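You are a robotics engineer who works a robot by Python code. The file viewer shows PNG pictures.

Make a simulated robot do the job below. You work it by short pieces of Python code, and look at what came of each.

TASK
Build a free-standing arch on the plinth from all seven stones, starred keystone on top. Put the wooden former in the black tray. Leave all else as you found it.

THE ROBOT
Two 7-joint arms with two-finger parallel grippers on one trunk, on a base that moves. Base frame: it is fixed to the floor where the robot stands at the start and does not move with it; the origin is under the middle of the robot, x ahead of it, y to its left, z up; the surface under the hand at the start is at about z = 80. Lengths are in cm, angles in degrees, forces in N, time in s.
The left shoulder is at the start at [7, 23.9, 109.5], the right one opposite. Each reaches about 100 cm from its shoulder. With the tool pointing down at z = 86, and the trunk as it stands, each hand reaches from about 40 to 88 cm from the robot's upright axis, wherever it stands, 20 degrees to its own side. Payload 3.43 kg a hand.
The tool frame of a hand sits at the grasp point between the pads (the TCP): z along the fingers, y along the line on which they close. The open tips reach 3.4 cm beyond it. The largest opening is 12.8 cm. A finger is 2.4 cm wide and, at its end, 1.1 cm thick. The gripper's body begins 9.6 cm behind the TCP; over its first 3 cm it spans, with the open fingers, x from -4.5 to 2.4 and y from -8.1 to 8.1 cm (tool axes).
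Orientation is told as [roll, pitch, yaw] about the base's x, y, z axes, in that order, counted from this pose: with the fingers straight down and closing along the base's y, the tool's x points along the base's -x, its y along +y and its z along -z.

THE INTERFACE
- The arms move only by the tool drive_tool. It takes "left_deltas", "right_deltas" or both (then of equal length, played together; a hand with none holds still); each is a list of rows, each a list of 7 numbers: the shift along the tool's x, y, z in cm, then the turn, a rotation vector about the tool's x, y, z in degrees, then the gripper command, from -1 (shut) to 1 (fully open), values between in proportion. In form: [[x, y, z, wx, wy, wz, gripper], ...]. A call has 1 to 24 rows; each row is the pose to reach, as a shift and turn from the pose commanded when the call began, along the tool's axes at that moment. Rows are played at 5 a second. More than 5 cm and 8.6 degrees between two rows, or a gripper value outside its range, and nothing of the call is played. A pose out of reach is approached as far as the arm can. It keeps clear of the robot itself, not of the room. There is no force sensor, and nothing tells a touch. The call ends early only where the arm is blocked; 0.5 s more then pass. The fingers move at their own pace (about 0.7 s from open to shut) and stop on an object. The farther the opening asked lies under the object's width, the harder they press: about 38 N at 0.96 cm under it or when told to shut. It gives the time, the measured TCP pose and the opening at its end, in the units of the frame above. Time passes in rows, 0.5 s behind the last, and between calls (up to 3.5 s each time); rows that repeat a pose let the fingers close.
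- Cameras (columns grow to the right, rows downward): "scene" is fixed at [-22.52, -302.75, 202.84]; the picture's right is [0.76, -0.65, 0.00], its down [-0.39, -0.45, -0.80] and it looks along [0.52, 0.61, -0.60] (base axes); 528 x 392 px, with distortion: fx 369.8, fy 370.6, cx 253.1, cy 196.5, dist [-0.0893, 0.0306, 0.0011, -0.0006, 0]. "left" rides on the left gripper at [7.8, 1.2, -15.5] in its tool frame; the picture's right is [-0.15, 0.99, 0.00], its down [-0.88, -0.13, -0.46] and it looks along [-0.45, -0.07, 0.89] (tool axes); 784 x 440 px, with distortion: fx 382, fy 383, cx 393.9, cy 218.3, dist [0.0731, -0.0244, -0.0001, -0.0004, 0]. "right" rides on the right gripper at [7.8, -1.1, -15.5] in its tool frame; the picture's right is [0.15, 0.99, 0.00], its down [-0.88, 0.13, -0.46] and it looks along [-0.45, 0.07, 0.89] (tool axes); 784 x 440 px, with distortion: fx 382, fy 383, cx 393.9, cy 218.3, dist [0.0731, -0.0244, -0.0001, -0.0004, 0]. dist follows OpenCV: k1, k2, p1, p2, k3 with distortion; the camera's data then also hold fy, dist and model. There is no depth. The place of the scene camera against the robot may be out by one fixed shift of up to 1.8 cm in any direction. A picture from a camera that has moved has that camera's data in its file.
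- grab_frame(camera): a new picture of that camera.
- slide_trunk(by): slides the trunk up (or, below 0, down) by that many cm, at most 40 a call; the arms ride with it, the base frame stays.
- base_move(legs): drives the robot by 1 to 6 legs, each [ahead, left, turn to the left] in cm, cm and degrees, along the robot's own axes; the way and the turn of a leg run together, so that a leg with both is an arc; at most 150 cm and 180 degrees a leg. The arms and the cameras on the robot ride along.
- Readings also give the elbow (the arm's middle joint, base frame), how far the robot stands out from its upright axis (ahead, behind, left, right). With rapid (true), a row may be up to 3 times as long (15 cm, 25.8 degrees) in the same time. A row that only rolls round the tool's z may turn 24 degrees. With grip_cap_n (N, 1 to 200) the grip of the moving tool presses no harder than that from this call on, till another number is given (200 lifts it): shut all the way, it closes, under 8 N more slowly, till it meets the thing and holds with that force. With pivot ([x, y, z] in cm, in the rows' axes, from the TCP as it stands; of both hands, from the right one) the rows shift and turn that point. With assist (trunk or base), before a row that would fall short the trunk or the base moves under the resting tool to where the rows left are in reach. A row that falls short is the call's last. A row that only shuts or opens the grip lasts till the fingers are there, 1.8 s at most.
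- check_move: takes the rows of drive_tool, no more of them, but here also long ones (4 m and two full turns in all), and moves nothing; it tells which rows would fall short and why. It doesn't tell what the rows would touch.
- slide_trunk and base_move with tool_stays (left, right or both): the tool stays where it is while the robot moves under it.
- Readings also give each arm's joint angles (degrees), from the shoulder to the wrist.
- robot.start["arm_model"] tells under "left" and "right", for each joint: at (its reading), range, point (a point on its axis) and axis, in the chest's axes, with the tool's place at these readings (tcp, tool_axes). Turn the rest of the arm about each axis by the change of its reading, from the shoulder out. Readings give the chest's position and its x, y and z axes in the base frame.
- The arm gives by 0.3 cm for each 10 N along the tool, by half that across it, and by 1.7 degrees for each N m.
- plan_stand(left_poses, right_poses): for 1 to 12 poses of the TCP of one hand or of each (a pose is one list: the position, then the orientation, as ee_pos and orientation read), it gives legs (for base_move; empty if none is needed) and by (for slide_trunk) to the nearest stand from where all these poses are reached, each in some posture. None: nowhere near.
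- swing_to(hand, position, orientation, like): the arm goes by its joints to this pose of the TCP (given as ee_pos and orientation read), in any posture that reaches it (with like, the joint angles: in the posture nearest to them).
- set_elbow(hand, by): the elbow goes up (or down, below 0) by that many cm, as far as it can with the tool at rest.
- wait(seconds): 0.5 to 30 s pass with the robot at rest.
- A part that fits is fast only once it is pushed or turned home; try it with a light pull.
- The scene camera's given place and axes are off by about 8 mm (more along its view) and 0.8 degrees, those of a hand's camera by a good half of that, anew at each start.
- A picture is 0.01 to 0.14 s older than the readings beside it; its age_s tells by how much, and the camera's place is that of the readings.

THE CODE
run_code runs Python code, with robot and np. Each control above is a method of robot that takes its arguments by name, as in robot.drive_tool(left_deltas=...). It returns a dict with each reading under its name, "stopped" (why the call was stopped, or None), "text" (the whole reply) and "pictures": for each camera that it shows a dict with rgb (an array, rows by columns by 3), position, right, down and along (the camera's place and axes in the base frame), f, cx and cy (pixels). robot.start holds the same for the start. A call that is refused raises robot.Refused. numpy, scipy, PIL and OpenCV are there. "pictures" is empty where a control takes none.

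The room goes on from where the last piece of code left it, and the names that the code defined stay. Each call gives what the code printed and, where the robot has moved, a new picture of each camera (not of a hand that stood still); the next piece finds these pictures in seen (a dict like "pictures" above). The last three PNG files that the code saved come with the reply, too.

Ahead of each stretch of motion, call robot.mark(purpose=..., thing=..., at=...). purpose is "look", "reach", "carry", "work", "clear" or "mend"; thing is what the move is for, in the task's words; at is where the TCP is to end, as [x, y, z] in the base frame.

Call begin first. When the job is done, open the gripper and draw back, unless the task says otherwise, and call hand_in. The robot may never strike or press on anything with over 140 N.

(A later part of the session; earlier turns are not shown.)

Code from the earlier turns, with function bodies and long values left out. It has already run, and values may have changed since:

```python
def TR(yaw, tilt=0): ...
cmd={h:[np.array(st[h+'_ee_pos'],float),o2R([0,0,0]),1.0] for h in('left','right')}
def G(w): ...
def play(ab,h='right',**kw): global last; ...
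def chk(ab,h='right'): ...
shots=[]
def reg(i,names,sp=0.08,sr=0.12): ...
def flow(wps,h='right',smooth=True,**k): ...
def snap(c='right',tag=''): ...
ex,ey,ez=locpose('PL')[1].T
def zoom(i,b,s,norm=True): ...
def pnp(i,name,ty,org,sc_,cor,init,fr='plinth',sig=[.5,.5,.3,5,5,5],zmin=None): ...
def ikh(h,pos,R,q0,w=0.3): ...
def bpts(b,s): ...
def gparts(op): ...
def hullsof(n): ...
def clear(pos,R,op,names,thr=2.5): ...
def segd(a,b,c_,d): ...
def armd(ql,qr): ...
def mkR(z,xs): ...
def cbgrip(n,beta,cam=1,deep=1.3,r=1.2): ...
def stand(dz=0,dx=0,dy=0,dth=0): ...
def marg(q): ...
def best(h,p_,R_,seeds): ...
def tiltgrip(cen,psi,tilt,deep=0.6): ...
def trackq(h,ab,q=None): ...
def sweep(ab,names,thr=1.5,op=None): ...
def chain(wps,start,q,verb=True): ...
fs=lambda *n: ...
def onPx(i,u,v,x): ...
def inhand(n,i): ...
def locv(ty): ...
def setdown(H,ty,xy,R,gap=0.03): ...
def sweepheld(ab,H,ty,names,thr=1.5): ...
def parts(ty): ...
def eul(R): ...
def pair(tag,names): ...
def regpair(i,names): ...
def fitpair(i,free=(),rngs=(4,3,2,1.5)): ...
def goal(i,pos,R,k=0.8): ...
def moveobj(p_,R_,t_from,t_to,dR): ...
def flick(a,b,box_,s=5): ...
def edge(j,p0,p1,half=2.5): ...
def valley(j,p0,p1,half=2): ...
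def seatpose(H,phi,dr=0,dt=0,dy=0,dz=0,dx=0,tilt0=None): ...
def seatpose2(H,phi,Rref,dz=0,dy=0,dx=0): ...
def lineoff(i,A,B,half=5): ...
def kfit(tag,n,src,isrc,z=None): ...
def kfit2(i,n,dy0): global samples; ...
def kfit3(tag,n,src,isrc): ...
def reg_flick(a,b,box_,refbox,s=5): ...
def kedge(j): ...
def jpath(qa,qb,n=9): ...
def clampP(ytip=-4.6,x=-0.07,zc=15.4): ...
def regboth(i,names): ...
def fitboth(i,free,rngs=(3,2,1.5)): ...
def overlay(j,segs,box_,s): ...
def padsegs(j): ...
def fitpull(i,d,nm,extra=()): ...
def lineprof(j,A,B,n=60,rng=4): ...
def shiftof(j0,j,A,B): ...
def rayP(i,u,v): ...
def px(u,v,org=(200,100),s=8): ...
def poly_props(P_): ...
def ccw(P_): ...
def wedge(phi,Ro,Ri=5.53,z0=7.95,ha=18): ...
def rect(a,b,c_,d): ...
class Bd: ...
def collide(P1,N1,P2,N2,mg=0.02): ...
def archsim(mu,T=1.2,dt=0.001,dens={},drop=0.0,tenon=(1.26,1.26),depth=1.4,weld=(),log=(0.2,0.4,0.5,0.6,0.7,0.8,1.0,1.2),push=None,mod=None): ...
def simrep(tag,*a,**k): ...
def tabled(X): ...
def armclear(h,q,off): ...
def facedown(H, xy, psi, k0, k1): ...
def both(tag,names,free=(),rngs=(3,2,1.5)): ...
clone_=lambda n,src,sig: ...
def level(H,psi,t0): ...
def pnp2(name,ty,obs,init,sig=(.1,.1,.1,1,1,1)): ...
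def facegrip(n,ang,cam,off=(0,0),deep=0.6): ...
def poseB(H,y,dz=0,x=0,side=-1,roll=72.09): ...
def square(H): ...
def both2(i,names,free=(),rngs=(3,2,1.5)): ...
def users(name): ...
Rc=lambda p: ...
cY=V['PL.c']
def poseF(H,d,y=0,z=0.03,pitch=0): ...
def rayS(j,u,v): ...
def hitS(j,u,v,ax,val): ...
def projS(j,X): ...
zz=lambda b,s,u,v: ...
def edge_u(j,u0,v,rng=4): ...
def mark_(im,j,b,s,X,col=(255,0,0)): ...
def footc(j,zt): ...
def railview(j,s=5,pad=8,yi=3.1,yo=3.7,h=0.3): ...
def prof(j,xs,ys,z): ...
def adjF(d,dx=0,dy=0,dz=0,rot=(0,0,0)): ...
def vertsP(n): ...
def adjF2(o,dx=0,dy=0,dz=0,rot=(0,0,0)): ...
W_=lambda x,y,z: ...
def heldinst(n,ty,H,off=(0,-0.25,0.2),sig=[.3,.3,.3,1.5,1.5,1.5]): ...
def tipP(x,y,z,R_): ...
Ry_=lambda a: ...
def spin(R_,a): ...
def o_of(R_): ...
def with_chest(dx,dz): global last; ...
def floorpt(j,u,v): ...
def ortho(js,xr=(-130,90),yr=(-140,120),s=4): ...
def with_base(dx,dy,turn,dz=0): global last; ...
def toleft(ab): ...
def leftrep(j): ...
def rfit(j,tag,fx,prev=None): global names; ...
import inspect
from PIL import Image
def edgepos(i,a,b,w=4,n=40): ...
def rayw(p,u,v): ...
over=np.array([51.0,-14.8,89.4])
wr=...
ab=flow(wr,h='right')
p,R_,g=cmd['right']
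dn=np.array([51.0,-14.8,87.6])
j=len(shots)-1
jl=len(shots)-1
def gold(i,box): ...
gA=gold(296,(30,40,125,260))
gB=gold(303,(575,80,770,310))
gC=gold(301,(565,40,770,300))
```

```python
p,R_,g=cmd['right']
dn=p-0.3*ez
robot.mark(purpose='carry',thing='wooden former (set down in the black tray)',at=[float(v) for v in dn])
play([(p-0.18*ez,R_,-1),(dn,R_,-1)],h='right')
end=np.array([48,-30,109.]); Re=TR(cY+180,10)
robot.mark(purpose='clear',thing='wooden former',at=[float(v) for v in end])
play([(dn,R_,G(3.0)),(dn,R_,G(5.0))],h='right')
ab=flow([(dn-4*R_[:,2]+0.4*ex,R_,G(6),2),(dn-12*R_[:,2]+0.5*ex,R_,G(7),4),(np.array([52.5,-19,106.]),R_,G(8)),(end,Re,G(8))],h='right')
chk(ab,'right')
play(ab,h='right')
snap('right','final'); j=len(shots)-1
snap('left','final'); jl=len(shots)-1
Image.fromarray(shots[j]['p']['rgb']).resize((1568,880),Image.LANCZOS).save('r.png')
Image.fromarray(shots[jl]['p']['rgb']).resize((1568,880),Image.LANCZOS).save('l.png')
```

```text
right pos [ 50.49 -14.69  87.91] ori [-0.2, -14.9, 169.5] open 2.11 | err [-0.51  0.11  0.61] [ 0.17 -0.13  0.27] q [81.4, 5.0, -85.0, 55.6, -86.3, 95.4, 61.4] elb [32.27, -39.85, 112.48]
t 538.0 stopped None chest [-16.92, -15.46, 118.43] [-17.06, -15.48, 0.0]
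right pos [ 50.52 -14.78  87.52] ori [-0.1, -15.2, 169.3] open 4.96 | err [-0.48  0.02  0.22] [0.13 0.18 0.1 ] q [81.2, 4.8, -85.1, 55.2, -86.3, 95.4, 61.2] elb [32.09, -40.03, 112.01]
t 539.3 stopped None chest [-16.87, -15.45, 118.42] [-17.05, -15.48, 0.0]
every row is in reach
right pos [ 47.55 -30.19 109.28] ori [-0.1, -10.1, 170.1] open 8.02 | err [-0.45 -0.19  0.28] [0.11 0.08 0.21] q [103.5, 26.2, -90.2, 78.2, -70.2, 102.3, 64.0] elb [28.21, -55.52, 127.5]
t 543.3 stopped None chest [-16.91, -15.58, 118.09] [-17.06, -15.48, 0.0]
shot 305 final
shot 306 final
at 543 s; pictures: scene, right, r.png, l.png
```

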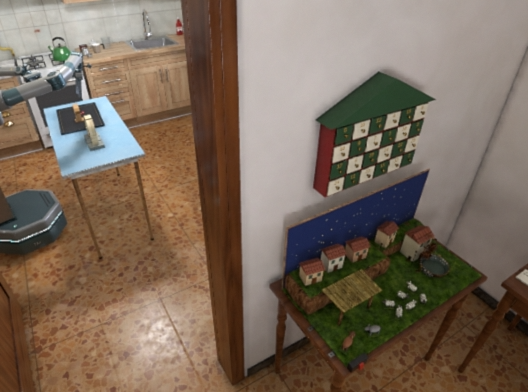

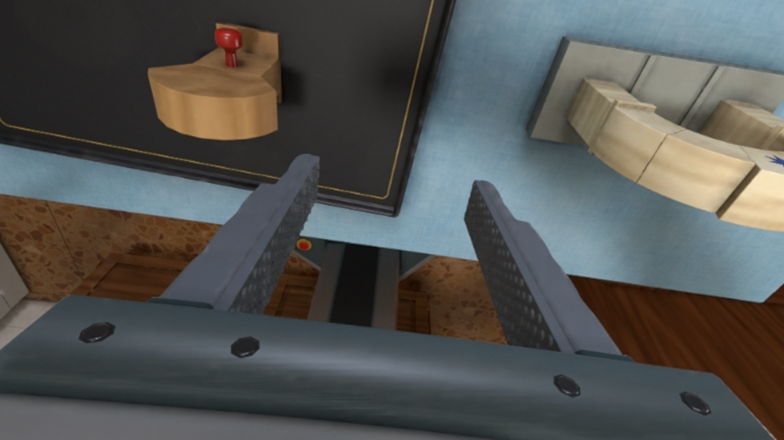

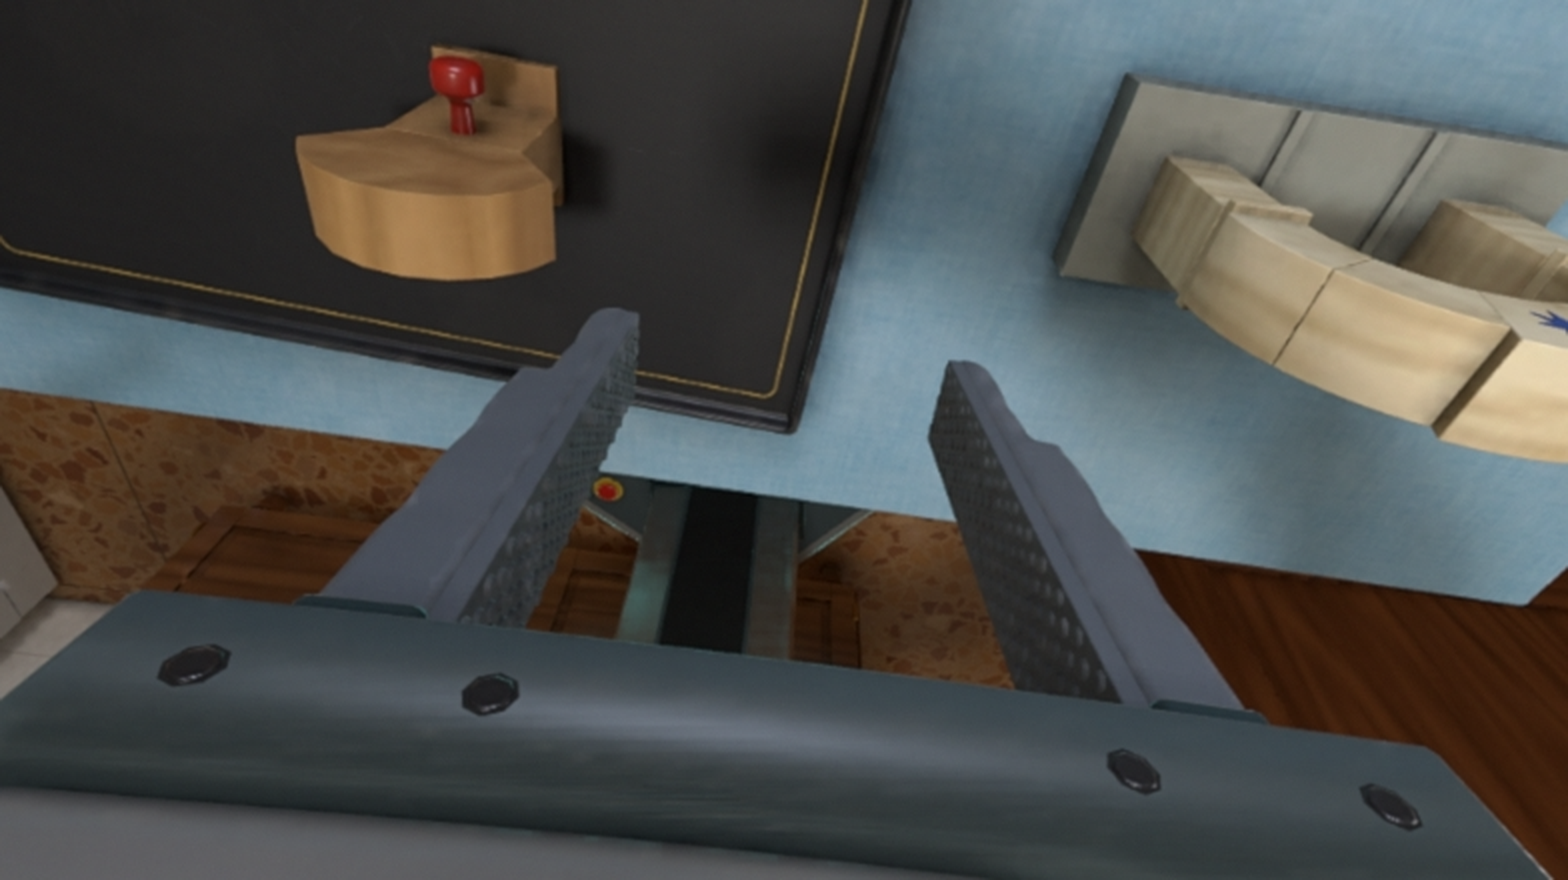

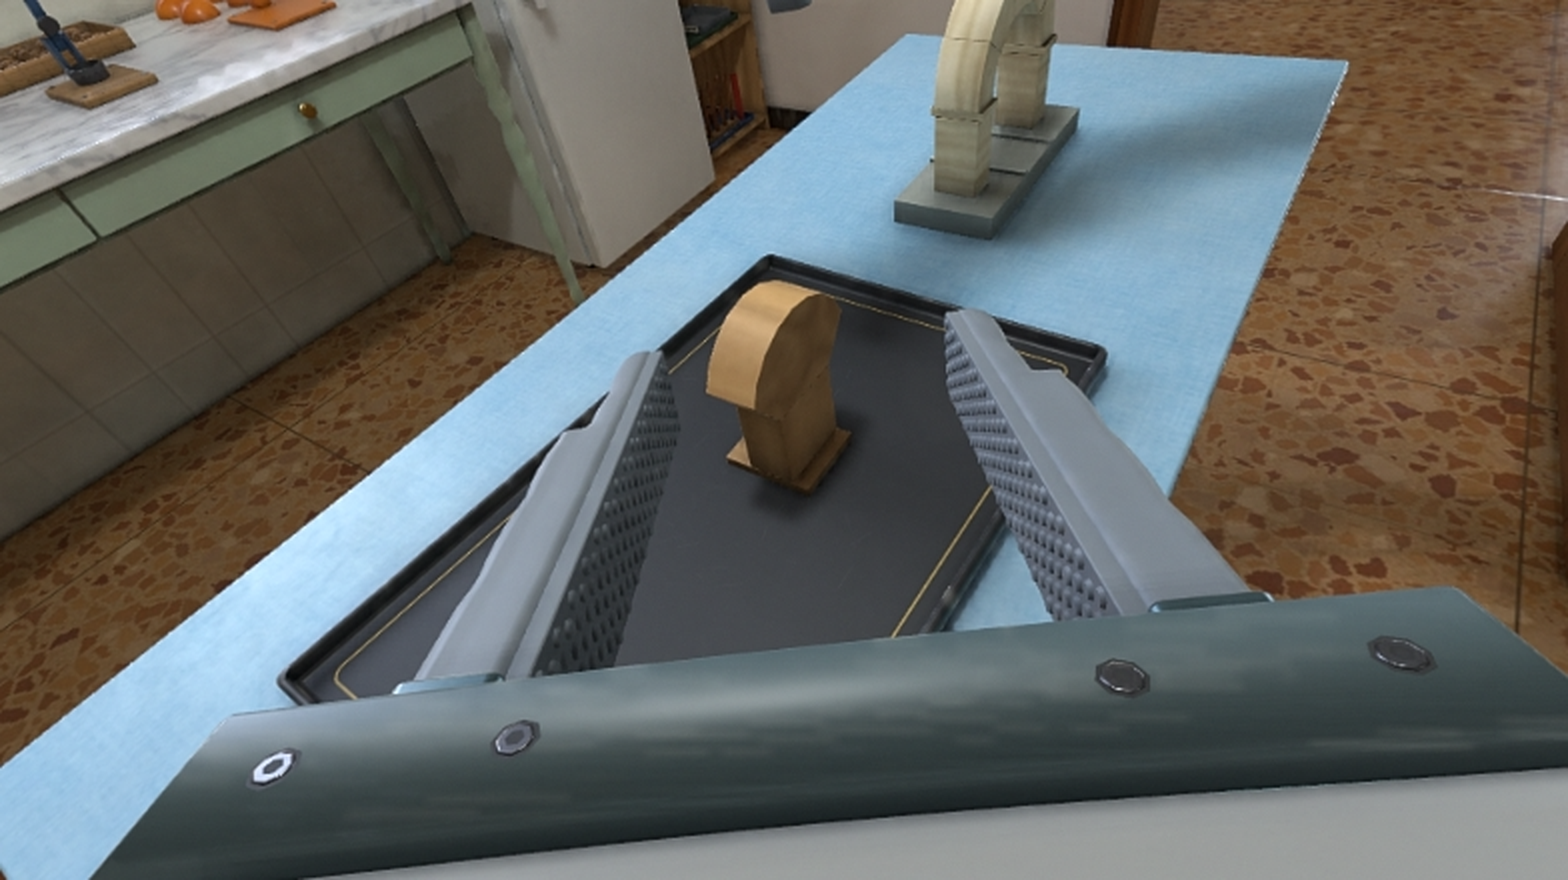

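```python
robot.wait(seconds=10)
snap('right','final2'); j2=len(shots)-1
Image.fromarray(flick(305,j2,(500,20,784,250),3)).save('z.png')
s1=robot.grab_frame(camera='scene')['pictures']['scene']['rgb']
s0=robot.start['pictures']['scene']['rgb']
Image.fromarray(np.hstack([s0[:330,:260],s1[:330,:260]])).resize((1560,990),Image.LANCZOS).save('s.png')
```

```text
shot 307 final2
at 553 s; pictures: scene, z.png, s.png
```

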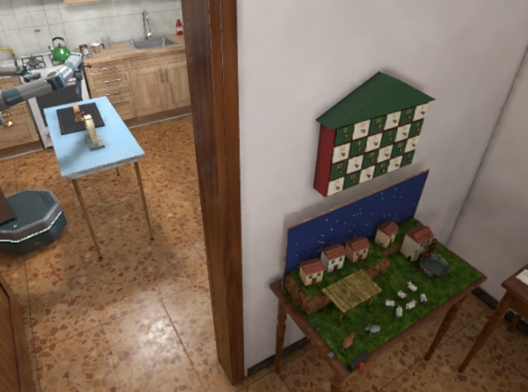

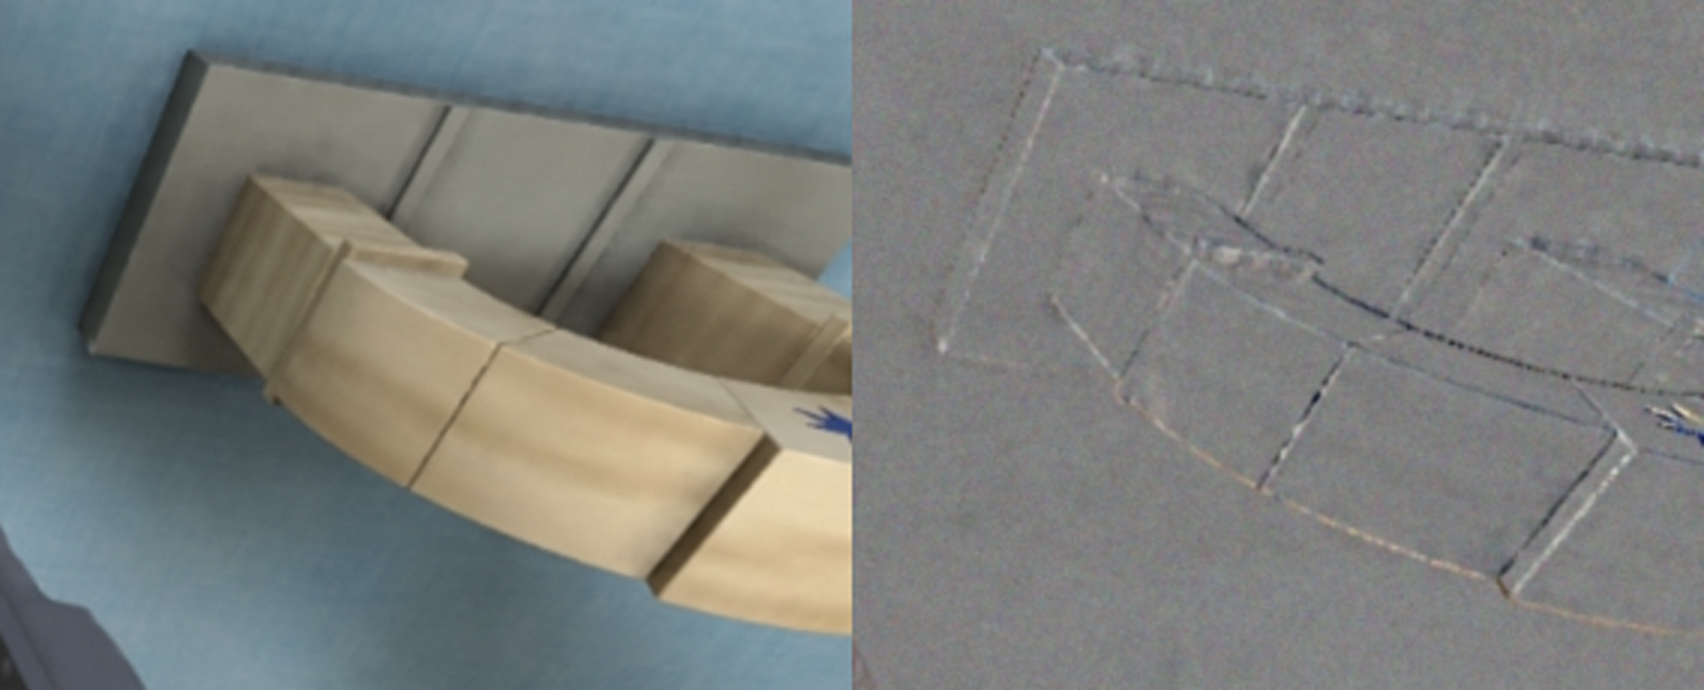

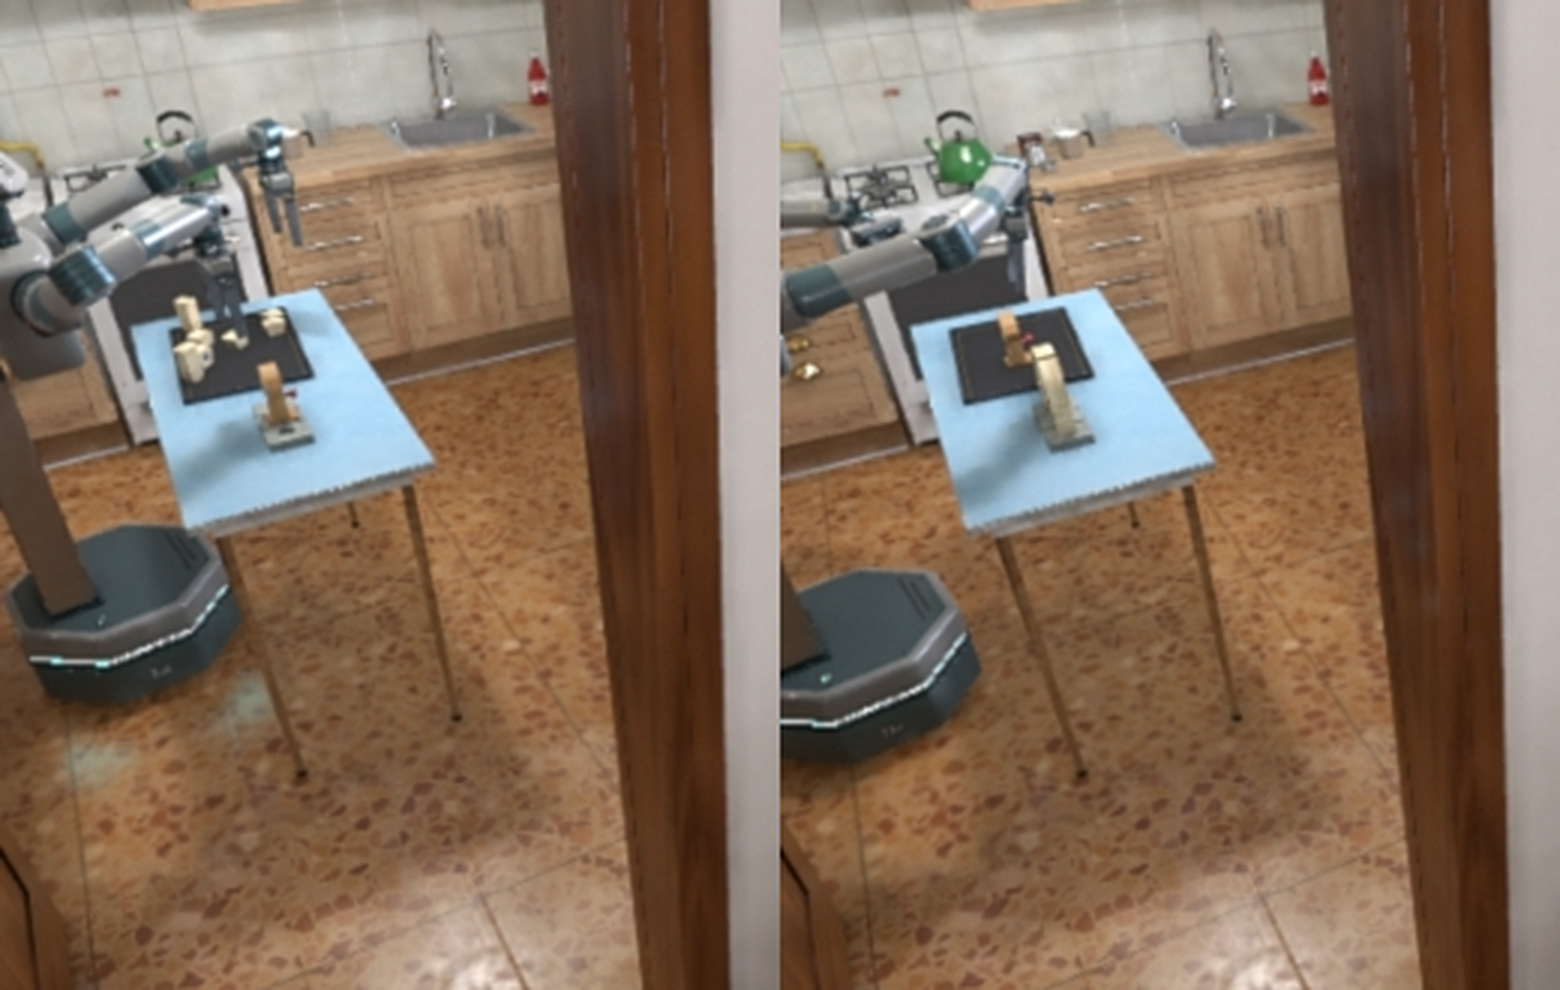

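Request:
hand_in()

```text
Handed in.
```

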